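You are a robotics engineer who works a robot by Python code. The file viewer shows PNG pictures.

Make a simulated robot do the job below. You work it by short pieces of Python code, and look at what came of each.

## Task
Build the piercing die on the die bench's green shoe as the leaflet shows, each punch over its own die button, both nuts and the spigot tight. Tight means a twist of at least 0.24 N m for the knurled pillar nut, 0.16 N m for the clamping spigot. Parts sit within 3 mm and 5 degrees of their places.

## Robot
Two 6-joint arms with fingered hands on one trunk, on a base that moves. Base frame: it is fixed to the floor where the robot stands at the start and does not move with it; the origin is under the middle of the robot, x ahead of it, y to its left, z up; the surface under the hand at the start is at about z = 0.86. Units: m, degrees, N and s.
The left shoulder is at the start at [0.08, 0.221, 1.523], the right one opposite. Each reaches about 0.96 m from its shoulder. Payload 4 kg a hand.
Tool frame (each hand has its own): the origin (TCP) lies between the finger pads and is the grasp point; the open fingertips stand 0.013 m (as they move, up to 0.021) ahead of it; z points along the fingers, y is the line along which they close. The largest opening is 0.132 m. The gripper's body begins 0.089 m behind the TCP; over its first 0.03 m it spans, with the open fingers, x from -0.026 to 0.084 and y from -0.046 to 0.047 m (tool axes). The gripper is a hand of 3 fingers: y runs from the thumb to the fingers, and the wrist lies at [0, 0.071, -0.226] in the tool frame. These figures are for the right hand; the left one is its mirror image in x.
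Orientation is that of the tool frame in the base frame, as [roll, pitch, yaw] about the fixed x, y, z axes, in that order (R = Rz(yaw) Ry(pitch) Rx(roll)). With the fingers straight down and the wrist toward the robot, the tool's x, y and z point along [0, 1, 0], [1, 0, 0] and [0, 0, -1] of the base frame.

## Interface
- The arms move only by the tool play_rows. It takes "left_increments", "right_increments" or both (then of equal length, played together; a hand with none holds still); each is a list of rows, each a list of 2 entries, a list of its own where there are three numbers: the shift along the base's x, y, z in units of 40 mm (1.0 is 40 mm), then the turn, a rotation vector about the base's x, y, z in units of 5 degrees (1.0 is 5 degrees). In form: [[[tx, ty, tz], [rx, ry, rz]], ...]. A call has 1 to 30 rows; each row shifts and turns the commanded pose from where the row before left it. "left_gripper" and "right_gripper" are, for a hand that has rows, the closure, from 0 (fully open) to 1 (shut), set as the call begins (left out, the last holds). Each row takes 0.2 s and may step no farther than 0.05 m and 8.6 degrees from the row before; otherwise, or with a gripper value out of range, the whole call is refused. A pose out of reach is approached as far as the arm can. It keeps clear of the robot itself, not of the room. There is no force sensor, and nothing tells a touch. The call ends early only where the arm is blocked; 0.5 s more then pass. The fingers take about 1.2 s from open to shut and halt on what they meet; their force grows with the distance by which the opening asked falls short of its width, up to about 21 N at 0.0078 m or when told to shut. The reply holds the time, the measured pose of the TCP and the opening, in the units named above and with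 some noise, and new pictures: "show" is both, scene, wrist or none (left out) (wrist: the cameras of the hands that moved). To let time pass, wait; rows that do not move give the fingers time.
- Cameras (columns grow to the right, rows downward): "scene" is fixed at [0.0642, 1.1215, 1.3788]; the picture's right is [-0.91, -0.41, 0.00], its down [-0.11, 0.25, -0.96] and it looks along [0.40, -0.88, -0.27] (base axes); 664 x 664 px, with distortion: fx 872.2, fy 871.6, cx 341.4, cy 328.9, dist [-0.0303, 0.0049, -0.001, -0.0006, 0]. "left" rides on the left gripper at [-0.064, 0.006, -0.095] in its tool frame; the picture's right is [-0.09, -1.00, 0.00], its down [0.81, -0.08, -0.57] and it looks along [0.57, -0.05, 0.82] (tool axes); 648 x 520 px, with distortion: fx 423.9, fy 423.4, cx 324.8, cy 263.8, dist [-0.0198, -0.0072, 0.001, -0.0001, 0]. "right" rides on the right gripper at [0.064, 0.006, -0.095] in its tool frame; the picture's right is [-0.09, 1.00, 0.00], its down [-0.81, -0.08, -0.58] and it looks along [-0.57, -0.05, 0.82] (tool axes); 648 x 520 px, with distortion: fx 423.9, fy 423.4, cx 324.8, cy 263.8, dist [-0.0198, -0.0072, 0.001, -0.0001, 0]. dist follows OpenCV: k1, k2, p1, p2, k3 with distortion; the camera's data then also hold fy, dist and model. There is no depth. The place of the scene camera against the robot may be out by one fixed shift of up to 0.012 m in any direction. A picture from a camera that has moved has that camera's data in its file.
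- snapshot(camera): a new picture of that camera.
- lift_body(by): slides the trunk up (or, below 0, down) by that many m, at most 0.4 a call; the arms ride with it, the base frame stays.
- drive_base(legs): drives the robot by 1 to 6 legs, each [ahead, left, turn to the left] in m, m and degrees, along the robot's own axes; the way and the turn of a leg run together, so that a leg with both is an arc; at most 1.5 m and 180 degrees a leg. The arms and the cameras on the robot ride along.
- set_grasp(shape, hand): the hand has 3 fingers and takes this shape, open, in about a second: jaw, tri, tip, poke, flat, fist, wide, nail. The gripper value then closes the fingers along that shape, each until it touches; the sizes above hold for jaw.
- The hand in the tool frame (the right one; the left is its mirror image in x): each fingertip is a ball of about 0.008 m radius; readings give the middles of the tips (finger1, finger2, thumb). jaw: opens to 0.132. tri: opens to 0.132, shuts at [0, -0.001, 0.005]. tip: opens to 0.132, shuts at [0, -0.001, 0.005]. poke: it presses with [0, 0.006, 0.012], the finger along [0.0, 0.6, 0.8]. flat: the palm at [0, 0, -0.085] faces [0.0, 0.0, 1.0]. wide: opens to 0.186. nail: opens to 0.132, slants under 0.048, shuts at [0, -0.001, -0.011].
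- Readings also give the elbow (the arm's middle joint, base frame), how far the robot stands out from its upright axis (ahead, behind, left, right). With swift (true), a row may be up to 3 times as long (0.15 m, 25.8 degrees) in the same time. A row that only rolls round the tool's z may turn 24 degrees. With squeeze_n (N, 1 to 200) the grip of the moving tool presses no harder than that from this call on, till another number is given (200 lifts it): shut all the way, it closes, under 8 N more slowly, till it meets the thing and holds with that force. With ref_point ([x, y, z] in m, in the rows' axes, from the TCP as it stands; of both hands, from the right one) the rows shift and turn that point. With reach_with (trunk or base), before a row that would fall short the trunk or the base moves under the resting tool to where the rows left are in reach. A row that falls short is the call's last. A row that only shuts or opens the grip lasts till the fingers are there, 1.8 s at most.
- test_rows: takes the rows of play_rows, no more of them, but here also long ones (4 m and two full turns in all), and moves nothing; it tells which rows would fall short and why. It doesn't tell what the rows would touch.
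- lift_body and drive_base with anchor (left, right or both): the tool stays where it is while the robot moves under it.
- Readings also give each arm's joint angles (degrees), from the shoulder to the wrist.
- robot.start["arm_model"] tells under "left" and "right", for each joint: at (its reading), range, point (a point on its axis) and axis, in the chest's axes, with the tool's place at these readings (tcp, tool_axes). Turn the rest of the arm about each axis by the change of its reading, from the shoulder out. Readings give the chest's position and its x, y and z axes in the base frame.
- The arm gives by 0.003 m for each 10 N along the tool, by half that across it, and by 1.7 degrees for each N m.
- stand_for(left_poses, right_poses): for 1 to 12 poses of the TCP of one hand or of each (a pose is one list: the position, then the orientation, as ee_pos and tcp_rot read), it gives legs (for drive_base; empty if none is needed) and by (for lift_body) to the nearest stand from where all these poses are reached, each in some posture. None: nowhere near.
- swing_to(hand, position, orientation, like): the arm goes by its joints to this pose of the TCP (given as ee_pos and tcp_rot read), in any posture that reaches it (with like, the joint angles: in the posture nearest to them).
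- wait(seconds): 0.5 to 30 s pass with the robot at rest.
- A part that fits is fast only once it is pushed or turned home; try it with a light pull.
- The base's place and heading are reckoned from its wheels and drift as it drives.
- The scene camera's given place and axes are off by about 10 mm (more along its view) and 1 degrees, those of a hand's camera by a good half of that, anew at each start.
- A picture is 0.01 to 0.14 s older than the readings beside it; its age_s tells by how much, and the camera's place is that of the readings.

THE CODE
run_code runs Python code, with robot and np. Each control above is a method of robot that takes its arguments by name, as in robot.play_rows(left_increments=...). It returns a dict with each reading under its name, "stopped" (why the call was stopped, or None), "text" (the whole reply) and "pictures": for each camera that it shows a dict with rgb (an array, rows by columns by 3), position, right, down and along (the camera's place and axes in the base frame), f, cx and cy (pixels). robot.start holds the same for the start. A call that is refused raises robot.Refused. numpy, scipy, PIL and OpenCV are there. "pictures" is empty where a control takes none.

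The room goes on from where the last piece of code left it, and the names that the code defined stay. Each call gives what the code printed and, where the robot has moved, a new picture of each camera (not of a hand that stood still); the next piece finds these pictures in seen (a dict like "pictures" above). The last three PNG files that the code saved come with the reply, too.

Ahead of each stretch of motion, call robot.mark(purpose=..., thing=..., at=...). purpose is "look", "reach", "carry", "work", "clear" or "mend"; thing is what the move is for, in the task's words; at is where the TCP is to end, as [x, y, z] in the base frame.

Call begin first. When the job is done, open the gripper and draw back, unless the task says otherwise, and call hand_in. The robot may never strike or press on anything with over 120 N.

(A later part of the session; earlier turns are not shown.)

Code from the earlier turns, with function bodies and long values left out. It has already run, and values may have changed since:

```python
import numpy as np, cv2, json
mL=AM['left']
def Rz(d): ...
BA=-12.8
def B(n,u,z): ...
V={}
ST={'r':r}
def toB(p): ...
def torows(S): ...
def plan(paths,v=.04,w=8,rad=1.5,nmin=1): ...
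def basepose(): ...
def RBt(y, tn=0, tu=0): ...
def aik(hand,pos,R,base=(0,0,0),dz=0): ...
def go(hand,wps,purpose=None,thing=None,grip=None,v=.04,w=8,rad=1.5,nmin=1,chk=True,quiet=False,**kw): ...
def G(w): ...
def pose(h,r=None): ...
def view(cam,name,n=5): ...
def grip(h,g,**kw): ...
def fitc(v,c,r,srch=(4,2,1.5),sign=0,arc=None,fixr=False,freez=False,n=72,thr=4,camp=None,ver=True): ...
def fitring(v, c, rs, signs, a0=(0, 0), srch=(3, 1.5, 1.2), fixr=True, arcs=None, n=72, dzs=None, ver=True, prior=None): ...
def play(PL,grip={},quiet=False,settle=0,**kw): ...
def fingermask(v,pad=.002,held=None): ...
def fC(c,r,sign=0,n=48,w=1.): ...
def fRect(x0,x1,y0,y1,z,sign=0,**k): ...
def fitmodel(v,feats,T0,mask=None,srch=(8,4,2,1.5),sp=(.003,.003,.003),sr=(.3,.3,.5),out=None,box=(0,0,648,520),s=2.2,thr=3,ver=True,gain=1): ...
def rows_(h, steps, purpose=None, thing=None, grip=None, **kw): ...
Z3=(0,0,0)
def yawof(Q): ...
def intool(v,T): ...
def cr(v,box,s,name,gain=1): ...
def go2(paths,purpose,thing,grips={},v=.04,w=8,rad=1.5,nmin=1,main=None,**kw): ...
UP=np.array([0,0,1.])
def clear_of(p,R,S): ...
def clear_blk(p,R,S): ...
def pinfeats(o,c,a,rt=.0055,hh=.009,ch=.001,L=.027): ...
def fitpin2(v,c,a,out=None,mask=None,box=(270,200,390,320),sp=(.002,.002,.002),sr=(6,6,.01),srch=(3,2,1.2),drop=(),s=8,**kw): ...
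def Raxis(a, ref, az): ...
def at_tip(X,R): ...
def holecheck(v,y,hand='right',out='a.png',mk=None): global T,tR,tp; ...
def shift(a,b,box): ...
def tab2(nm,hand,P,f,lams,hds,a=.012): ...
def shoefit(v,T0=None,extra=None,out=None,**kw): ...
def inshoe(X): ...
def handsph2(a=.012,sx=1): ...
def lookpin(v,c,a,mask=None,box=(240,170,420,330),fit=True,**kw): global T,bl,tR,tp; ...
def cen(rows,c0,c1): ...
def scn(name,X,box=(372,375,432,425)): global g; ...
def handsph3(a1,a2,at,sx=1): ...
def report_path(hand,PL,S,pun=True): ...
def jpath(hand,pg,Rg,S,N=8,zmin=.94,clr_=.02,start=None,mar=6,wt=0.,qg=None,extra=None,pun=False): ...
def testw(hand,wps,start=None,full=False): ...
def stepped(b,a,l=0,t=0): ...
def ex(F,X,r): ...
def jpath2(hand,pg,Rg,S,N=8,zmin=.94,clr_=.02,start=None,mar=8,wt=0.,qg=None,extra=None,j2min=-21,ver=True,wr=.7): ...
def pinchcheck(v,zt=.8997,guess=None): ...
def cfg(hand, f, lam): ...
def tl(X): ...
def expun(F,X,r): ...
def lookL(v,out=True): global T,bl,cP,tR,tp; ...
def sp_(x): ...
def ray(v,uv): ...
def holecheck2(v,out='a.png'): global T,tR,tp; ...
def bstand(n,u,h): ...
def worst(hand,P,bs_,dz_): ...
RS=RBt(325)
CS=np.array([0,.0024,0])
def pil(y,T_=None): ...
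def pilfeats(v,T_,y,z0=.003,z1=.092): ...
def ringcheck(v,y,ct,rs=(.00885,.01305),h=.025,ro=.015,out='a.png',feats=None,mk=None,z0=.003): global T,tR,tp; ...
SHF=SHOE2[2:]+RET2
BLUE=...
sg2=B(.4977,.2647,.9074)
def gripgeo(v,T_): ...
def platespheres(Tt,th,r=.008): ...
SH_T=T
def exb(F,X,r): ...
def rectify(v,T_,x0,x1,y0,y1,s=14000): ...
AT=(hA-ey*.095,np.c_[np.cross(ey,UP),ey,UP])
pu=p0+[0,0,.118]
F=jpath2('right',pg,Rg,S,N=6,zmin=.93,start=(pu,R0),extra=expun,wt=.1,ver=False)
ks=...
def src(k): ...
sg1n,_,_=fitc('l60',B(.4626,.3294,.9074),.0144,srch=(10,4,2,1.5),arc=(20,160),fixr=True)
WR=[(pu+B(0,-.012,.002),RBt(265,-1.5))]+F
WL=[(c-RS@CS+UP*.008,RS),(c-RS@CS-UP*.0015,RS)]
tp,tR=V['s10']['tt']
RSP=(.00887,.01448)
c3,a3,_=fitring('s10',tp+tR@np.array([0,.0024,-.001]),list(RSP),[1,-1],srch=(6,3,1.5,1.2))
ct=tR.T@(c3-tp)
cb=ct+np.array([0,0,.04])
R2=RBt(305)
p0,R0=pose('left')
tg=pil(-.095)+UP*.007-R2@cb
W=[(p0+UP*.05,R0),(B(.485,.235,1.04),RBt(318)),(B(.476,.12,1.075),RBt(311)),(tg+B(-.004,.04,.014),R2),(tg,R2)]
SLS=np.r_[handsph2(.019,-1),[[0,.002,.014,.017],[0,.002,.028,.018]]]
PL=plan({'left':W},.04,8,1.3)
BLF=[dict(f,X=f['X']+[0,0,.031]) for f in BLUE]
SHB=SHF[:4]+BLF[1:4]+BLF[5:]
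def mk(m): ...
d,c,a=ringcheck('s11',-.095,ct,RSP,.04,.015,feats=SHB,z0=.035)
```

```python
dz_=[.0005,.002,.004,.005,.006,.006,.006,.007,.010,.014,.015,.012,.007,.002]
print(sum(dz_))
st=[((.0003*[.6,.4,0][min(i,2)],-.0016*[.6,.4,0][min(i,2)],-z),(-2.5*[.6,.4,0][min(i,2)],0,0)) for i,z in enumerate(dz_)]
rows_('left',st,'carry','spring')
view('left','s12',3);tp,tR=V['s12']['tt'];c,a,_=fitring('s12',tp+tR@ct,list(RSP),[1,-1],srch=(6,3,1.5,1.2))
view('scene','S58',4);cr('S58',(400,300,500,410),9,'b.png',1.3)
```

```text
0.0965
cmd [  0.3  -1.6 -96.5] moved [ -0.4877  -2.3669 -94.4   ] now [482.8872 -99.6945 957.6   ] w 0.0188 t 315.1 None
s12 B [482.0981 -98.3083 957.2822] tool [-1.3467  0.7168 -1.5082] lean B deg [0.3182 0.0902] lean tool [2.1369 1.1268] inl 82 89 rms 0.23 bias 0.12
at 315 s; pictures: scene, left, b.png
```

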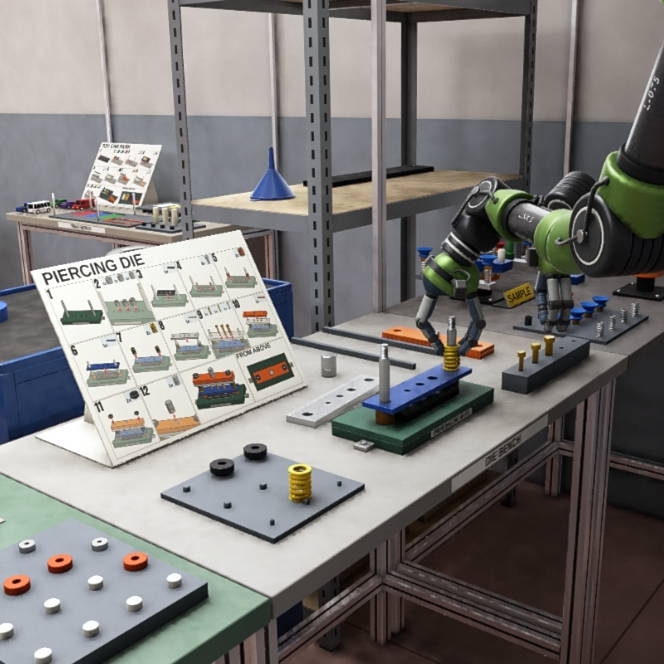

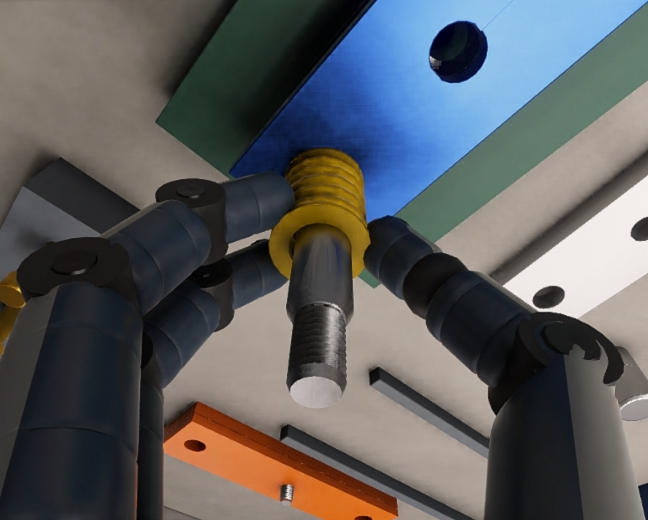

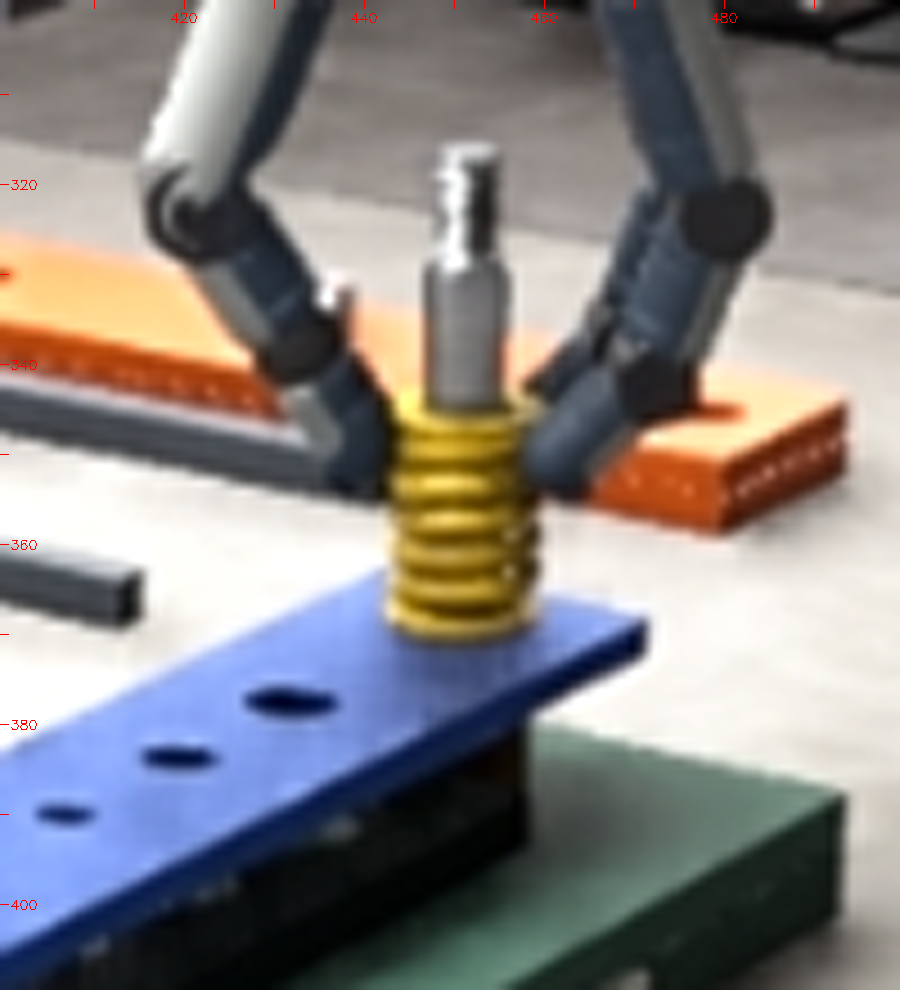

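```python
p0,R0=pose('left');robot.mark(purpose='clear',thing='spring',at=[float(x) for x in p0+UP*.09])
rows_('left',[((0,0,-.002),Z3),(Z3,Z3)],grip=G(.038))
p0,R0=pose('left');sg1=sg1n.copy();tg=sg1-RS@CS
W=[(np.r_[p0[:2],1.05],R0),(B(.478,.11,1.048),RBt(313)),(tg+B(.002,-.04,.075),RBt(323)),(tg+UP*.019,RS)]
PL=plan({'left':W},.04,8,.7);report_path('left',PL,handsph2(.027,-1),False)
go('left',W,'reach','spring',v=.04,rad=.7)
view('left','s13',3);tp,tR=V['s13']['tt']
c,_,_=fitc('s13',sg1,.00887,sign=1,srch=(10,5,2,1.5));print(tR.T@(c-tp)*1000)
```

```text
cmd [ 0.  0. -2.] moved [-0.5896 -1.4671 -4.4   ] now [ 482.2976 -101.1616  953.2   ] w 0.0374 t 316.1 None
left 16 margins [34, 31, 27, 22, 21, 21, 21, 22, 23, 26, 29, 32, 35, 38, 38, 38, 39] end [   2.    2.    0.   92.  -28.  -65. -133.]
pil [12, 12, 12, 27, 32, 48, 57, 32, 31, 27, 41, 67, 98, 128, 153, 171, 178]
zmin [0.939, 0.957, 0.993, 1.026, 1.036, 1.035, 1.035, 1.035, 1.034, 1.027, 1.014, 1.001, 0.987, 0.973, 0.949, 0.924, 0.913]
max joint step [5. 3. 0. 5. 1. 5. 3.] j6 [-81. -84. -88. -93. -94. -94. -94. -93. -92. -89. -86. -83. -80. -76. -71. -67. -65.]
left B [0.4638 0.3314 0.9245] byaw 325.03 z [ 0.     -0.0022 -1.    ] w 0.0388 [2.2, 2.5, 0.0, 90.8, -28.0, -63.8, -133.0]
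t 319.8 stopped None base [-0.0115, -0.0526, -1.0] chest z 1.5431
  err mm [ 0.7895  0.0152 -1.9281] deg [-0.1225  0.0255  0.0324]
s13 B [461.8088 330.144  907.4   ] dia 17.66 n 72/72 rms 0.12
[-0.9246  2.1782 17.0746]
at 320 s; pictures: scene, left
```

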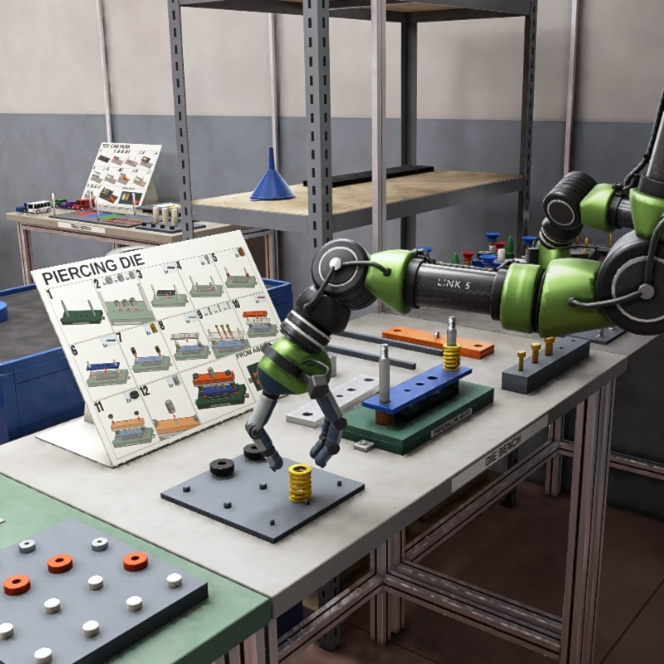

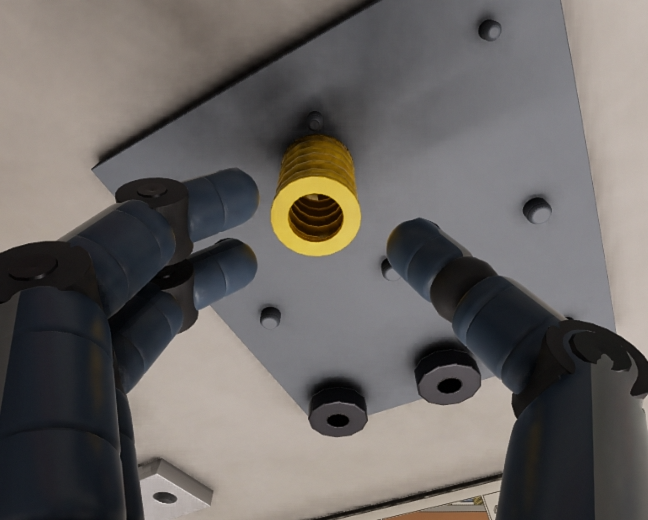

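```python
d=toB(c-tR@np.array([0,.0015,0])-UP*.0015-tp);print(d)
rows_('left',[(d*[.6,.6,.25],Z3),(d*[.4,.4,.4],Z3),(d*[0,0,.35],Z3)],'reach','spring')
grip('left',1,squeeze_n=8)
view('left','s14',3);tp,tR=V['s14']['tt']
c3,a3,_=fitring('s14',tp+tR@np.array([0,.001,-.001]),list(RSP),[1,-1],srch=(6,3,1.5,1.2))
ct=tR.T@(c3-tp);cb=ct+np.array([0,0,.04])
if abs(ct[2]+.001)<.0025 and .015<ST['r']['left_grip_width']<.024:
    R2=RBt(315);p0,R0=pose('left');tg=pil(.095)+UP*.007-R2@cb
    W=[(p0+UP*.06,R0),(tg+B(-.008,.085,.010),RBt(318)),(tg+B(-.002,.022,.012),R2),(tg,R2)]
    PL=plan({'left':W},.04,8,1.2);report_path('left',PL,SLS,False)
    go('left',W,'carry','spring',v=.04,rad=1.2)
    view('left','s15',4);view('scene','S59',6);cr('S59',(350,295,420,365),13,'b.png',1.2)
    T=SH_T;d,c,a=ringcheck('s15',.095,ct,RSP,.04,.015,feats=SHB,z0=.035)
```

```text
[-0.0011 -0.0001 -0.0186]
cmd [ -1.1457  -0.0632 -18.5745] moved [ -0.9174   1.3298 -16.8   ] now [462.1003 332.1313 907.6   ] w 0.0388 t 320.9 None
w 0.0209 [[-0.0115, 0.0185, 0.0047], [0.0123, 0.0214, 0.0051], [0.0001, -0.018, 0.0039]] None 322.4
s14 B [461.0725 327.8694 907.4281] tool [ 1.6549  3.3097 -0.1501] lean B deg [ 0.051  -0.8147] lean tool [0.5816 0.7649] inl 138 138 rms 0.13 bias 0.06
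left 10 margins [40, 39, 37, 36, 36, 32, 28, 24, 23, 22, 22] end [ -30.    9.    0.  105.  -35.  -93. -125.]
pil [176, 182, 174, 156, 130, 105, 84, 58, 27, 8, 1]
zmin [0.861, 0.879, 0.91, 0.937, 0.958, 0.979, 0.998, 1.012, 1.016, 1.013, 1.006]
max joint step [5. 2. 0. 5. 1. 5. 2.] j6 [-62. -65. -70. -75. -79. -83. -87. -91. -92. -93. -93.]
left B [0.4906 0.0955 1.0535] byaw 315.21 z [-0.0012  0.005  -1.    ] w 0.0209 [-29.9, 8.9, 0.0, 104.5, -35.3, -92.2, -124.9]
t 325.1 stopped None base [-0.0115, -0.0526, -1.1] chest z 1.542
  err mm [0.221  0.3913 1.0871] deg [0.2965 0.0014 0.2104]
s15 B [ 489.0995   92.692  1053.466 ] tool [0.95   3.0717 0.0584] lean B deg [-0.1444 -1.9034] lean tool [0.9873 1.2953] inl 113 114 rms 0.20 bias -0.03
s15 shift mm [ 0.1614 -0.3743  1.3487] rot deg [-0.0334  0.2295 -0.1573]
    [('l[-60.   0.   0.]', 47, 47, -0.13), ('l[70.  0.  0.]', 10, 10, -0.11), ('l[  5. 135.   0.]', 11, 21, 0.21), ('l[-28.   0.   0.]', 21, 21, 0.02), ('l[28.  0.  0.]', 0, 4, 1.34), ('l[  0. 115.   0.]', 0, 11, 1.54), ('l[-6. 90. 64.]', 10, 12, 0.11), ('l[  4. 102.  64.]', 11, 11, 0.09)]
shoe [485.9479  -3.6798 885.8487] -2.21 bottom-pillar top mm [-1.0242  2.6783  6.5939] top [-1.2339  1.323  46.5704]
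at 325 s; pictures: scene, left, b.png, a.png
```

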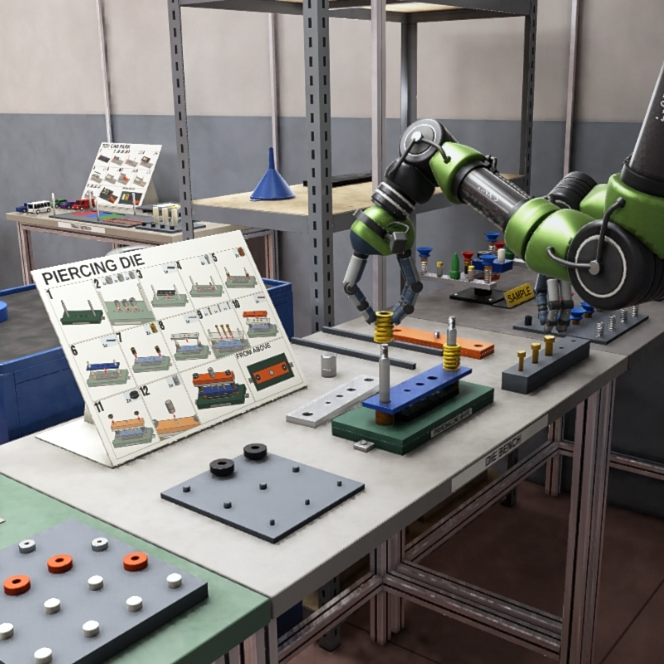

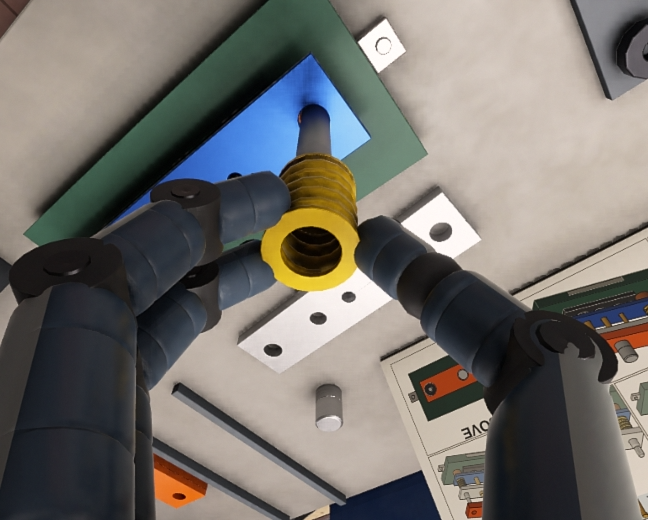

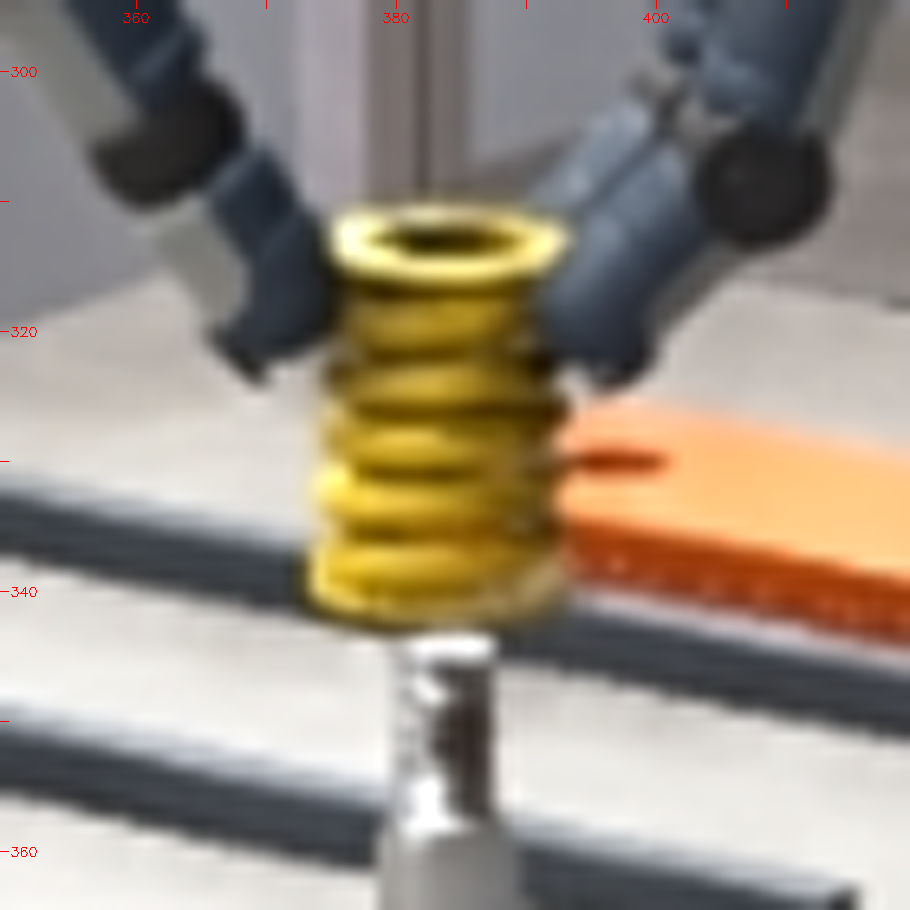

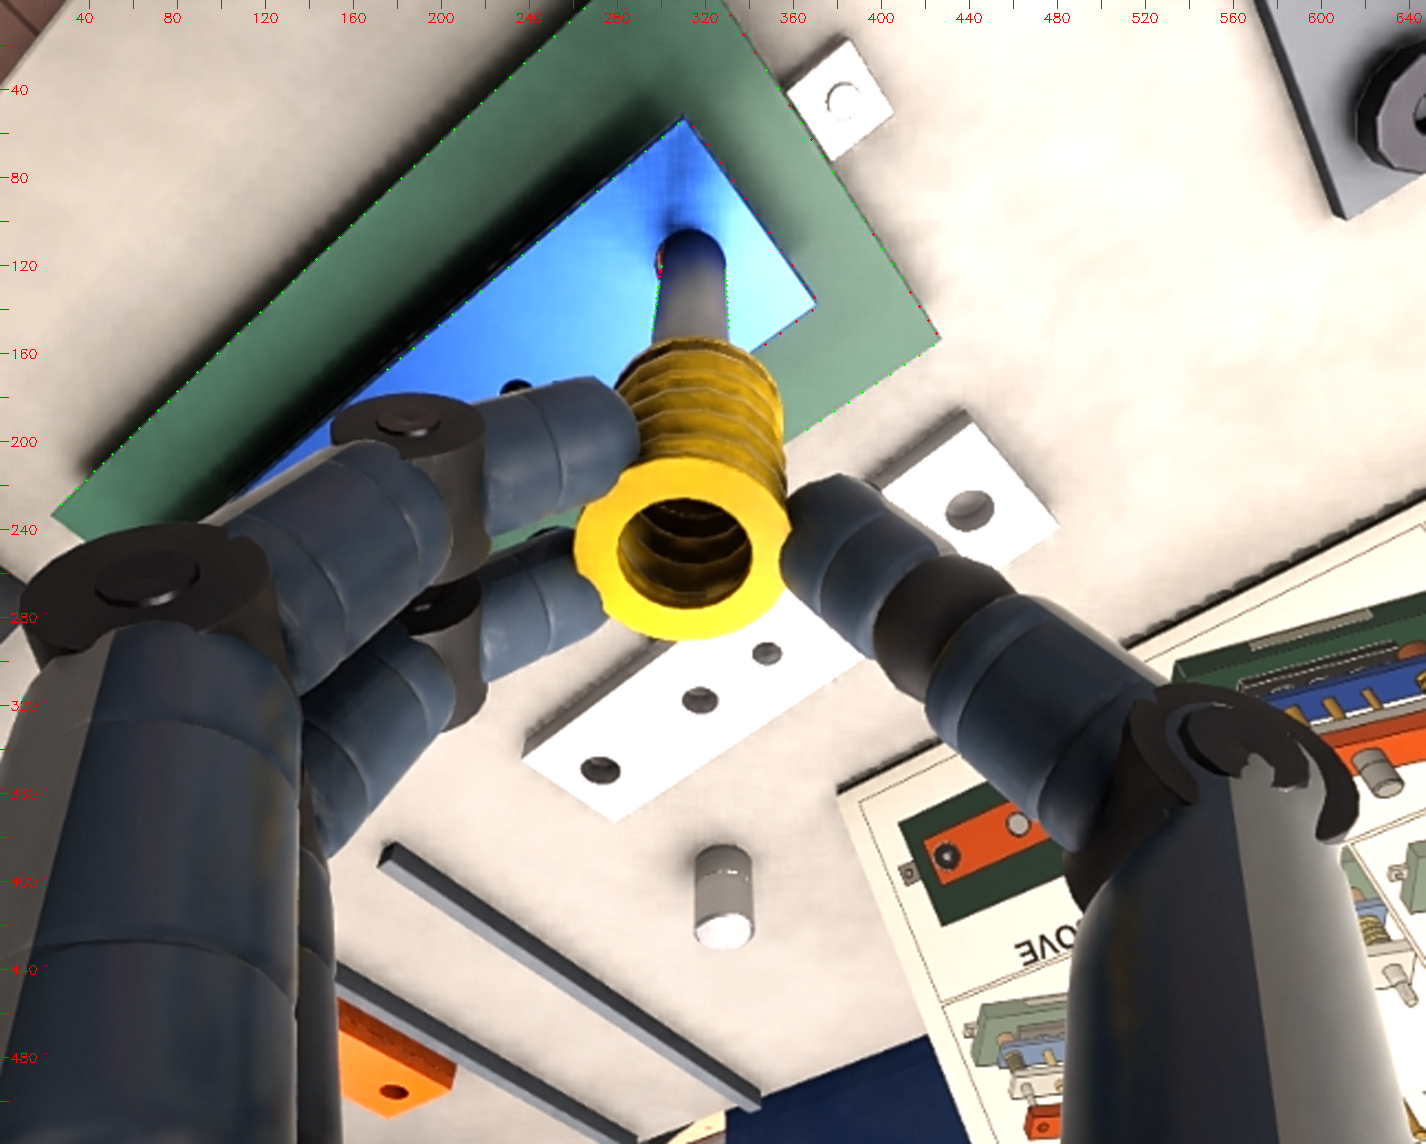

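```python
dz_=[.0005,.002,.004,.005,.006,.006,.006,.007,.010,.014,.015,.012,.007,.002]
st=[((.0010*[.6,.4,0][min(i,2)],-.0013*[.6,.4,0][min(i,2)],-z),(-1.5*[.6,.4,0][min(i,2)],0,0)) for i,z in enumerate(dz_)]
rows_('left',st,'carry','spring')
view('left','s16',3);tp,tR=V['s16']['tt'];c,a,_=fitring('s16',tp+tR@ct,list(RSP),[1,-1],srch=(6,3,1.5,1.2))
view('scene','S60',4);cr('S60',(340,320,480,440),7,'b.png',1.3)
# alu plate model
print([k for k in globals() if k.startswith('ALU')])
AF=lambda rs=(.00855,.0045,.006,.0075):[fC([0,y,0],r,1) for y,r in((.095,rs[0]),(.036,rs[1]),(0,rs[2]),(-.036,rs[3]),(-.095,rs[0]))]+fRect(-.028,.028,-.115,.115,0,0)
for y in(.095,.036,0,-.036,-.095):
    try: fitc('s11',AT[0]+AT[1]@[0,y,0],{.095:.0085,.036:.0045,0:.006,-.036:.0075,-.095:.0085}[y],sign=1,srch=(6,3,1.5))
    except Exception as e: print(y,e)
```

```text
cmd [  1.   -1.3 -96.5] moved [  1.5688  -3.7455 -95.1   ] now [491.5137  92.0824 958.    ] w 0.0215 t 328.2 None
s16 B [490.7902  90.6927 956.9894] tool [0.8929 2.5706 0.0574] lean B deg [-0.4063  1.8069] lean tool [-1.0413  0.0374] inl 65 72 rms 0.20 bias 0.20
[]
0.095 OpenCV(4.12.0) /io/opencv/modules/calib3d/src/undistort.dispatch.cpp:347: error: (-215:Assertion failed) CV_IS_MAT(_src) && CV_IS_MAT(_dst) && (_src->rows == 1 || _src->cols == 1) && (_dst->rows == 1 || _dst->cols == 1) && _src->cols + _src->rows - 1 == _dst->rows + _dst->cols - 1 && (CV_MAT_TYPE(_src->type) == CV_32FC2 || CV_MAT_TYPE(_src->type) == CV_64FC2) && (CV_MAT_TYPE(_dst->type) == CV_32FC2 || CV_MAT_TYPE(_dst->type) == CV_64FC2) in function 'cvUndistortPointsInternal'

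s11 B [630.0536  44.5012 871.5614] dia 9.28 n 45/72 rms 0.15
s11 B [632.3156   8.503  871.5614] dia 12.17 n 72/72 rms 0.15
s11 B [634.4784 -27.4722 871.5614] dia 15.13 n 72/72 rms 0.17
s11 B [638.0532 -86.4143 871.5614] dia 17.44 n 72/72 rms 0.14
at 328 s; pictures: scene, left, b.png
```

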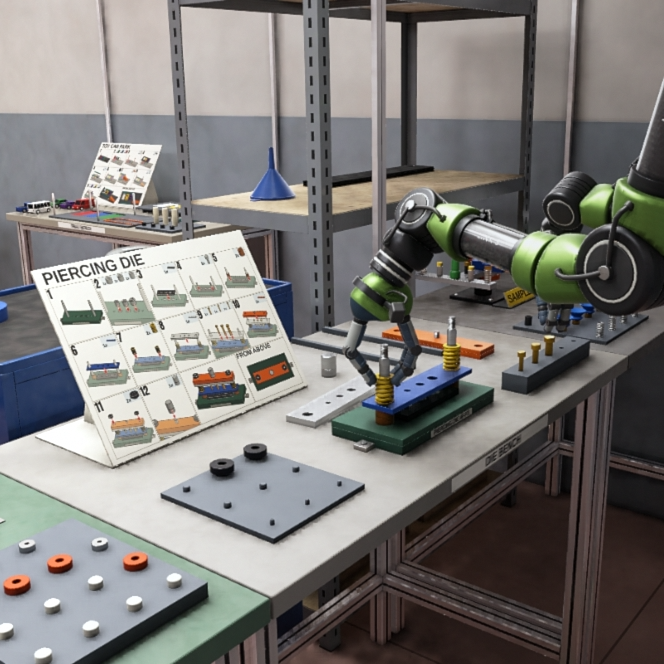

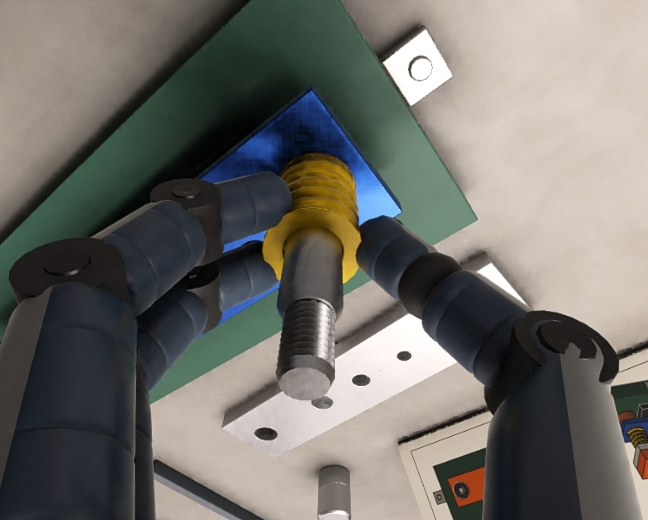

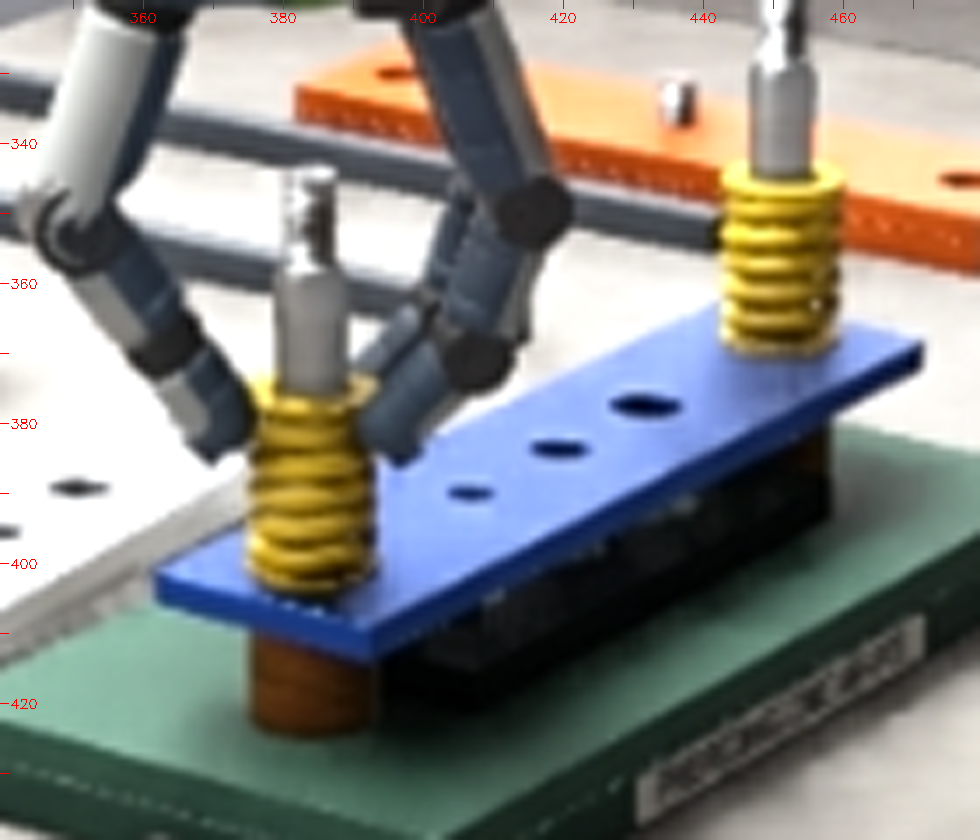

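```python
n=0
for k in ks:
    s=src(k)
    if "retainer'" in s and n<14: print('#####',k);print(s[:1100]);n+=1
```

```text
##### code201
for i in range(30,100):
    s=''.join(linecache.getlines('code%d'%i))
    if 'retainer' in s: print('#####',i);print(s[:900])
at 328 s; pictures: none, as the robot has not moved
```

```python
n=0
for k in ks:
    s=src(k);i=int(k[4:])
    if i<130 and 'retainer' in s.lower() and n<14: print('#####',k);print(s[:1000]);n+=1
```

```text
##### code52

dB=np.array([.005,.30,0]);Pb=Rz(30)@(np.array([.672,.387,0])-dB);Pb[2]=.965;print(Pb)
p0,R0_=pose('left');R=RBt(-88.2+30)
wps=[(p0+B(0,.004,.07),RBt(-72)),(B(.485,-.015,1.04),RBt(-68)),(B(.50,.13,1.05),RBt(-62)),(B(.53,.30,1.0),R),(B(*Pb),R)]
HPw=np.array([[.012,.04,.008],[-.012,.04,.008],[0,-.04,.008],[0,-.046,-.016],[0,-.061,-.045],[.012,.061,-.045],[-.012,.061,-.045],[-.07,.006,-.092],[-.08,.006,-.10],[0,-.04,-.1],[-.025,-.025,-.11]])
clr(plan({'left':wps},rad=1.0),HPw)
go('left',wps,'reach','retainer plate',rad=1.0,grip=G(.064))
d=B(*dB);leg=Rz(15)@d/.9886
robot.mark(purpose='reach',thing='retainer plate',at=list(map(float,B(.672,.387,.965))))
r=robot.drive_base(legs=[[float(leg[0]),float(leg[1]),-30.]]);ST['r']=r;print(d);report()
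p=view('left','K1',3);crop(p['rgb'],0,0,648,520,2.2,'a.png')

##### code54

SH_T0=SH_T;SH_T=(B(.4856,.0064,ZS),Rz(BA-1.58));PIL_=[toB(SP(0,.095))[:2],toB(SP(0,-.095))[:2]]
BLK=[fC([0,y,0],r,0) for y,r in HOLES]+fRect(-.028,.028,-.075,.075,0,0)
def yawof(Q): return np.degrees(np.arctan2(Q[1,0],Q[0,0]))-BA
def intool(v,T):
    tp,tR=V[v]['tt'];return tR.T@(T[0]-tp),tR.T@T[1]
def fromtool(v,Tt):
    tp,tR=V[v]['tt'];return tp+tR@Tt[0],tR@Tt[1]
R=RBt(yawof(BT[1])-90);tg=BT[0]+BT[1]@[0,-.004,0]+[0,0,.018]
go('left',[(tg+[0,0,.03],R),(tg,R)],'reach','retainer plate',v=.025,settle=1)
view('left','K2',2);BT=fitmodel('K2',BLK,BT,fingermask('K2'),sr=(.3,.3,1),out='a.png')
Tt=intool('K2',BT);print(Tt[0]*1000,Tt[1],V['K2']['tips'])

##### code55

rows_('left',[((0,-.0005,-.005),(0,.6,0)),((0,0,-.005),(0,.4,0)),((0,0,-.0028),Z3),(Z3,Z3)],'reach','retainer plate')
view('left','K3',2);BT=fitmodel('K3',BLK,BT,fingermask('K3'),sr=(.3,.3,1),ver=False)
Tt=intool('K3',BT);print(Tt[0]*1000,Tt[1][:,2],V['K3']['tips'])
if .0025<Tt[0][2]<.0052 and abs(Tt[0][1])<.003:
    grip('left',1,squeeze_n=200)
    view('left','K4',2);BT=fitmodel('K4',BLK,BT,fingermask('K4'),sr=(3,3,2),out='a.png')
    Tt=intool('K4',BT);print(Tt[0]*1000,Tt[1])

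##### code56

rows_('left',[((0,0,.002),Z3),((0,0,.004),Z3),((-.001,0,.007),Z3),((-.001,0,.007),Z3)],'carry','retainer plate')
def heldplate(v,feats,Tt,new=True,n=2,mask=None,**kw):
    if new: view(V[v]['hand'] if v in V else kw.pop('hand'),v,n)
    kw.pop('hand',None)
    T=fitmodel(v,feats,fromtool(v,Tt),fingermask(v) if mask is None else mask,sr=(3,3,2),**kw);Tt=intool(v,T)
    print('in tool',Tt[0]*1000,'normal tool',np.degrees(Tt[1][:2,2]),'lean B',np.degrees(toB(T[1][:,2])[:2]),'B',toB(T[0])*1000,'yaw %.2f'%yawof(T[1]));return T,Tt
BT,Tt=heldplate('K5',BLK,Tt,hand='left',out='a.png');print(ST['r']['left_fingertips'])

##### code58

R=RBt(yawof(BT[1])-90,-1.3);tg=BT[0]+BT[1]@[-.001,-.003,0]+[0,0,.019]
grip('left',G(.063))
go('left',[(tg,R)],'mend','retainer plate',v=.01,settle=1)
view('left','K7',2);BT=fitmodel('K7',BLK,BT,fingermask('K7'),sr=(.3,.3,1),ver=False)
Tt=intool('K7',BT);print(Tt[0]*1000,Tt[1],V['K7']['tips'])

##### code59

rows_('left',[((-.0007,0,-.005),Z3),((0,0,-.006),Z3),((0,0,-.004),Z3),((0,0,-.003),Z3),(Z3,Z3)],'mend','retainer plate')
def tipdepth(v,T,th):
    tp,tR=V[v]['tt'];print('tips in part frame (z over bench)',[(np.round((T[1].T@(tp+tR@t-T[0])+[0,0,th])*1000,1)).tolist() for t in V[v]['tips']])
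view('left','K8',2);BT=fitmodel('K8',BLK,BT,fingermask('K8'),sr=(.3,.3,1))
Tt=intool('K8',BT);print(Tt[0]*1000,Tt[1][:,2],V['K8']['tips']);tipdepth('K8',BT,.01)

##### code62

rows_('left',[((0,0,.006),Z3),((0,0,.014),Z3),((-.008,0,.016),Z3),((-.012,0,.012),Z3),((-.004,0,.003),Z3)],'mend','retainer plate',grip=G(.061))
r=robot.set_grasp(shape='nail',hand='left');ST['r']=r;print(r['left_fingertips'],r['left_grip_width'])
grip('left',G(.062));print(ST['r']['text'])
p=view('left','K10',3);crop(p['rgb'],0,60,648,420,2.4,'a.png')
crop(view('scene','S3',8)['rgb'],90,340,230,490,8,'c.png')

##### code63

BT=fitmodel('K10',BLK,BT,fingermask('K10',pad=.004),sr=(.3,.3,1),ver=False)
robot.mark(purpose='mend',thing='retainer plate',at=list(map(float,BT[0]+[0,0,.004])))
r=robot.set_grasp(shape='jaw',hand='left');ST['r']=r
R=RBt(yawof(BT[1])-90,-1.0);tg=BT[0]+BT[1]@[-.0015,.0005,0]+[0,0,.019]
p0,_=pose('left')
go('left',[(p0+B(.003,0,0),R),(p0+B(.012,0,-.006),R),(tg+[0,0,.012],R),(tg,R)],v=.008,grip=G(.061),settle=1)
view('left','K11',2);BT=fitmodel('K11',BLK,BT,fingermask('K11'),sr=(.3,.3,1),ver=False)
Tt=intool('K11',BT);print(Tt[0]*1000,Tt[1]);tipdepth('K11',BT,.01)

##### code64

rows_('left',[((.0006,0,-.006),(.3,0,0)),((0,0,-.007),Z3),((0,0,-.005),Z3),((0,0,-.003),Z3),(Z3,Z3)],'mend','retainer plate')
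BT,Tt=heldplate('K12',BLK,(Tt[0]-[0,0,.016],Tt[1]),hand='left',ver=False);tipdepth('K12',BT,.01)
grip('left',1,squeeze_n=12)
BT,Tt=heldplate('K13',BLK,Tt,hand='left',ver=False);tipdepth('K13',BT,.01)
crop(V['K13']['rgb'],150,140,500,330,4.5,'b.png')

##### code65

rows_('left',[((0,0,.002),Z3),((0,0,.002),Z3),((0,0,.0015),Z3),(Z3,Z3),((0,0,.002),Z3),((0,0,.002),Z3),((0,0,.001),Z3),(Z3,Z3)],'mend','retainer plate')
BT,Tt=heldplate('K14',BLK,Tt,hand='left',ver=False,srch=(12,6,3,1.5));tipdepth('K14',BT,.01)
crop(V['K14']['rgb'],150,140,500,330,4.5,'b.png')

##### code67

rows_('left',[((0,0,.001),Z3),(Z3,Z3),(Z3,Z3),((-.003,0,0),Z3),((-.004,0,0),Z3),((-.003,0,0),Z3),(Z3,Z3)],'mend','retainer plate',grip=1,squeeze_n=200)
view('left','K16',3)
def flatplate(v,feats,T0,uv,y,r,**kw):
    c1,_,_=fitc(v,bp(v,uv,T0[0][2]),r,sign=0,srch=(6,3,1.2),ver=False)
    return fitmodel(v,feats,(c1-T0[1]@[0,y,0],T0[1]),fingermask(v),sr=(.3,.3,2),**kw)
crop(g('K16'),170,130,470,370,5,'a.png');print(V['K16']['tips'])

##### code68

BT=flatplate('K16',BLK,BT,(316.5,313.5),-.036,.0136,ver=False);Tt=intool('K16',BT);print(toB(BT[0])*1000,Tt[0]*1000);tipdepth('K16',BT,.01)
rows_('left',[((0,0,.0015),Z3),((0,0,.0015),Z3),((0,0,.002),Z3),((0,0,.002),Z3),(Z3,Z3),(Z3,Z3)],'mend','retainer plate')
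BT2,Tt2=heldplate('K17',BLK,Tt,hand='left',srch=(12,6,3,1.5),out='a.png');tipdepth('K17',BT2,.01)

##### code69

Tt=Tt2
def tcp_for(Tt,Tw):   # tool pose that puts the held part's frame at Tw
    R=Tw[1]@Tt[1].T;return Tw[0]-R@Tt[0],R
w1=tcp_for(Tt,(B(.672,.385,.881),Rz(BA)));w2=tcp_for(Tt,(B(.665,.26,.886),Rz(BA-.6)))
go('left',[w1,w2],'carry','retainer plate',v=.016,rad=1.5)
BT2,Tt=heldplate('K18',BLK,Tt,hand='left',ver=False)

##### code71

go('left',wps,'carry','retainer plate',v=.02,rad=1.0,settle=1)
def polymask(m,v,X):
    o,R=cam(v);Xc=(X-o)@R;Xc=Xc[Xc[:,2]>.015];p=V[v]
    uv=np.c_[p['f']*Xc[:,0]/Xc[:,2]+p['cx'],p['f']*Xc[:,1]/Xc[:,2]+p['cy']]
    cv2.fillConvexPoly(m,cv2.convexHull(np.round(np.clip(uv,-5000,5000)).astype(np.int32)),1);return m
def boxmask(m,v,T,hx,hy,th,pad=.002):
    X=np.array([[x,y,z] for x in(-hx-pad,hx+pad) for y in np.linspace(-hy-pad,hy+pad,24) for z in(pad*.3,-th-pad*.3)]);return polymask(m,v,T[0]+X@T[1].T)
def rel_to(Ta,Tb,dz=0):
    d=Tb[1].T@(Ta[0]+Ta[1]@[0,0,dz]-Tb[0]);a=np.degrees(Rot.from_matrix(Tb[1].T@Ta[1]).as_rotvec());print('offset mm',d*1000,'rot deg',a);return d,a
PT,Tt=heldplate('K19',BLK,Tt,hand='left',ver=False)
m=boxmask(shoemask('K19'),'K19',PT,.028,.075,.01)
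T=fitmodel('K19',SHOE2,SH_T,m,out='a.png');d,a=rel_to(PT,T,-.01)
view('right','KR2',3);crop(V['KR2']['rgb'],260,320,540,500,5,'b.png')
at 328 s; pictures: none, as the robot has not moved
```

```python
ALU=[fC([0,y,0],r,1) for y,r in((.095,.0087),(.036,.00462),(0,.00608),(-.036,.00757),(-.095,.0087))]+fRect(-.028,.028,-.115,.115,0,0)
AT=(B(.6323,.0085,.8716),Rz(BA+3.5))
Ra=RBt(273.5,-1.3);tg=AT[0]+UP*.022
p0,R0=pose('left');robot.mark(purpose='clear',thing='spring',at=[float(x) for x in p0+UP*.085])
rows_('left',[((-.0008,.0005,-.002),Z3),(Z3,Z3)],grip=G(.04))
p0,R0=pose('left')
W=[(np.r_[p0[:2],1.046],R0),(B(.565,.05,1.03),RBt(292)),(B(.622,.013,.955),RBt(277,-1.3)),(tg,Ra)]
PL=plan({'left':W},.04,8,.7);report_path('left',PL,handsph2(.035,-1),False)
rw=torows(PL['left']);print(robot.test_rows(left_increments=rw)['text'][:100]);print([np.round(toB(p),3).tolist() for p,R in PL['left']])
```

```text
cmd [-0.8  0.5 -2. ] moved [-0.9307  1.8395 -3.6   ] now [490.583  93.922 954.4  ] w 0.04 t 329.3 None
Traceback (most recent call last):
  File "code148", line 4, in report_path
    check(PL);cl=[clear_of(p,R,S) for p,R in PL[hand]]
    ~~~~~^^^^
  File "code7", line 46, in check
    qs=[aik(h,p,R,b,dz) for p,R in S]; ms=[round(margin(q)) for q in qs]
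        ~~~^^^^^^^^^^^^
  File "code10", line 3, in aik
    def aik(hand,pos,R,base=(0,0,0),dz=0): return _aik(hand,pos,R,base,dz-.0065)
                                                  ~~~~^^^^^^^^^^^^^^^^^^^^^^^^^^
  File "code5", line 21, in aik
    q2=mL['at'][1]+a1-A1; q4=mL['at'][3]+b-(A2-A1); af=a1+b+(AF-A2)
                                                             ~~^~~
TypeError: unsupported operand type(s) for -: 'function' and 'float'
at 329 s; pictures: scene, left
```

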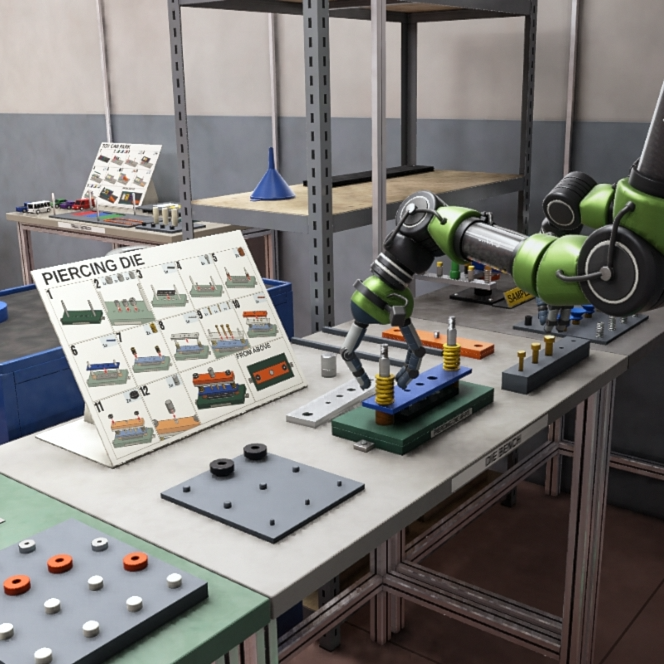

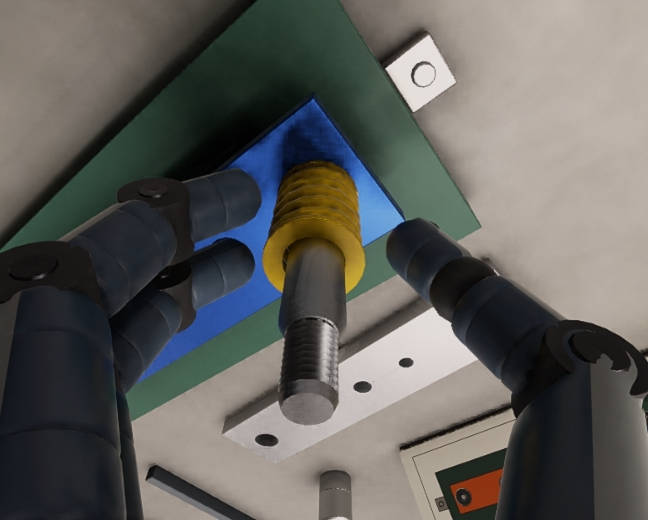

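```python
_v=-np.array(mL['axis'][4]);AF=np.degrees(np.arctan2(_v[2],_v[0]))
print(aik('left',*pose('left'),*basepose()),ST['r']['left_joint angles'])
PL=plan({'left':W},.04,8,.7);report_path('left',PL,handsph2(.035,-1),False)
rw=torows(PL['left']);t=robot.test_rows(left_increments=rw)['text'][:100];print(t);print([np.round(toB(p),3).tolist() for p,R in PL['left']])
if 'every row' in t and min(clear_of(p,R,handsph2(.035,-1))[0] for p,R in PL['left'])>.008:
    robot.mark(purpose='reach',thing='punch plate',at=[float(x) for x in tg])
    play(PL,{'left':G(.066)})
    view('left','A1',4);AT=fitmodel('A1',ALU,AT,fingermask('A1'),sr=(.3,.3,1),out='a.png');Tt=intool('A1',AT);print(toB(AT[0])*1000,yawof(AT[1]),Tt[0]*1000);gripgeo('A1',AT)
```

```text
[ -29.5119    6.6811    0.       91.6007  -34.3198  -79.8783 -116.3416] [-29.4, 6.6, 0.0, 90.9, -34.5, -78.9, -115.8]
left 11 margins [35, 33, 28, 25, 28, 34, 32, 29, 25, 24, 25, 25] end [ -30.   33.    0.   42.  -21.  -41. -147.]
pil [19, 19, 19, 28, 27, 30, 45, 59, 76, 90, 95, 97]
zmin [0.94, 0.958, 0.993, 1.024, 1.027, 1.021, 1.011, 0.986, 0.956, 0.923, 0.892, 0.879]
max joint step [ 0.  4.  0. 11.  3.  8.  5.] j6 [-80. -82. -87. -90. -87. -81. -75. -68. -60. -52. -44. -41.]
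every row is in reach
left fingertips at the last pose, as now bent (base frame): [[0.593, -0.115, 0
[[0.491, 0.093, 0.954], [0.491, 0.093, 0.972], [0.491, 0.093, 1.008], [0.496, 0.091, 1.038], [0.516, 0.079, 1.041], [0.541, 0.064, 1.035], [0.566, 0.049, 1.025], [0.588, 0.035, 0.999], [0.61, 0.021, 0.97], [0.625, 0.012, 0.937], [0.63, 0.009, 0.907], [0.632, 0.008, 0.894]]
left B [0.6314 0.0075 0.895 ] byaw 273.54 z [-0.0251 -0.0009 -0.9997] w 0.0656 [-29.9, 33.3, 0.0, 41.5, -21.1, -40.0, -146.3]
t 332.1 stopped None base [-0.0115, -0.0526, -1.0] chest z 1.5433
  err mm [-0.8969 -1.0168  1.4401] deg [-0.0208  0.1478  0.0372]
A1 shift mm [ 0.6399 -0.6587 -0.358 ] rot deg [-0.3059  0.0977 -0.0546]
    [('c[ 0. 36.  0.]', 28, 48, -0.48), ('c[0 0 0]', 42, 48, -0.28), ('c[  0. -36.   0.]', 45, 48, -0.1), ('c[  0. -95.   0.]', 48, 48, -0.12), ('l[-28.   0.   0.]', 27, 34, 0.63), ('l[28.  0.  0.]', 36, 36, 0.38), ('l[   0. -115.    0.]', 10, 11, 0.17)]
[632.9789   7.8816 871.242 ] 3.445111318551273 [-0.2858 -2.195  23.7507]
ball 0 [-12.   40.8   5.9] r 8.0
ball 1 [12.  41.   6.6] r 8.0
ball 2 [  0.  -42.9   5. ] r 9.0
A1 balls in plate frame [[-42.6, 11.5, 18.9], [-42.7, -12.5, 18.1], [41.2, -0.3, 17.8]]
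at 332 s; pictures: scene, left, a.png
```

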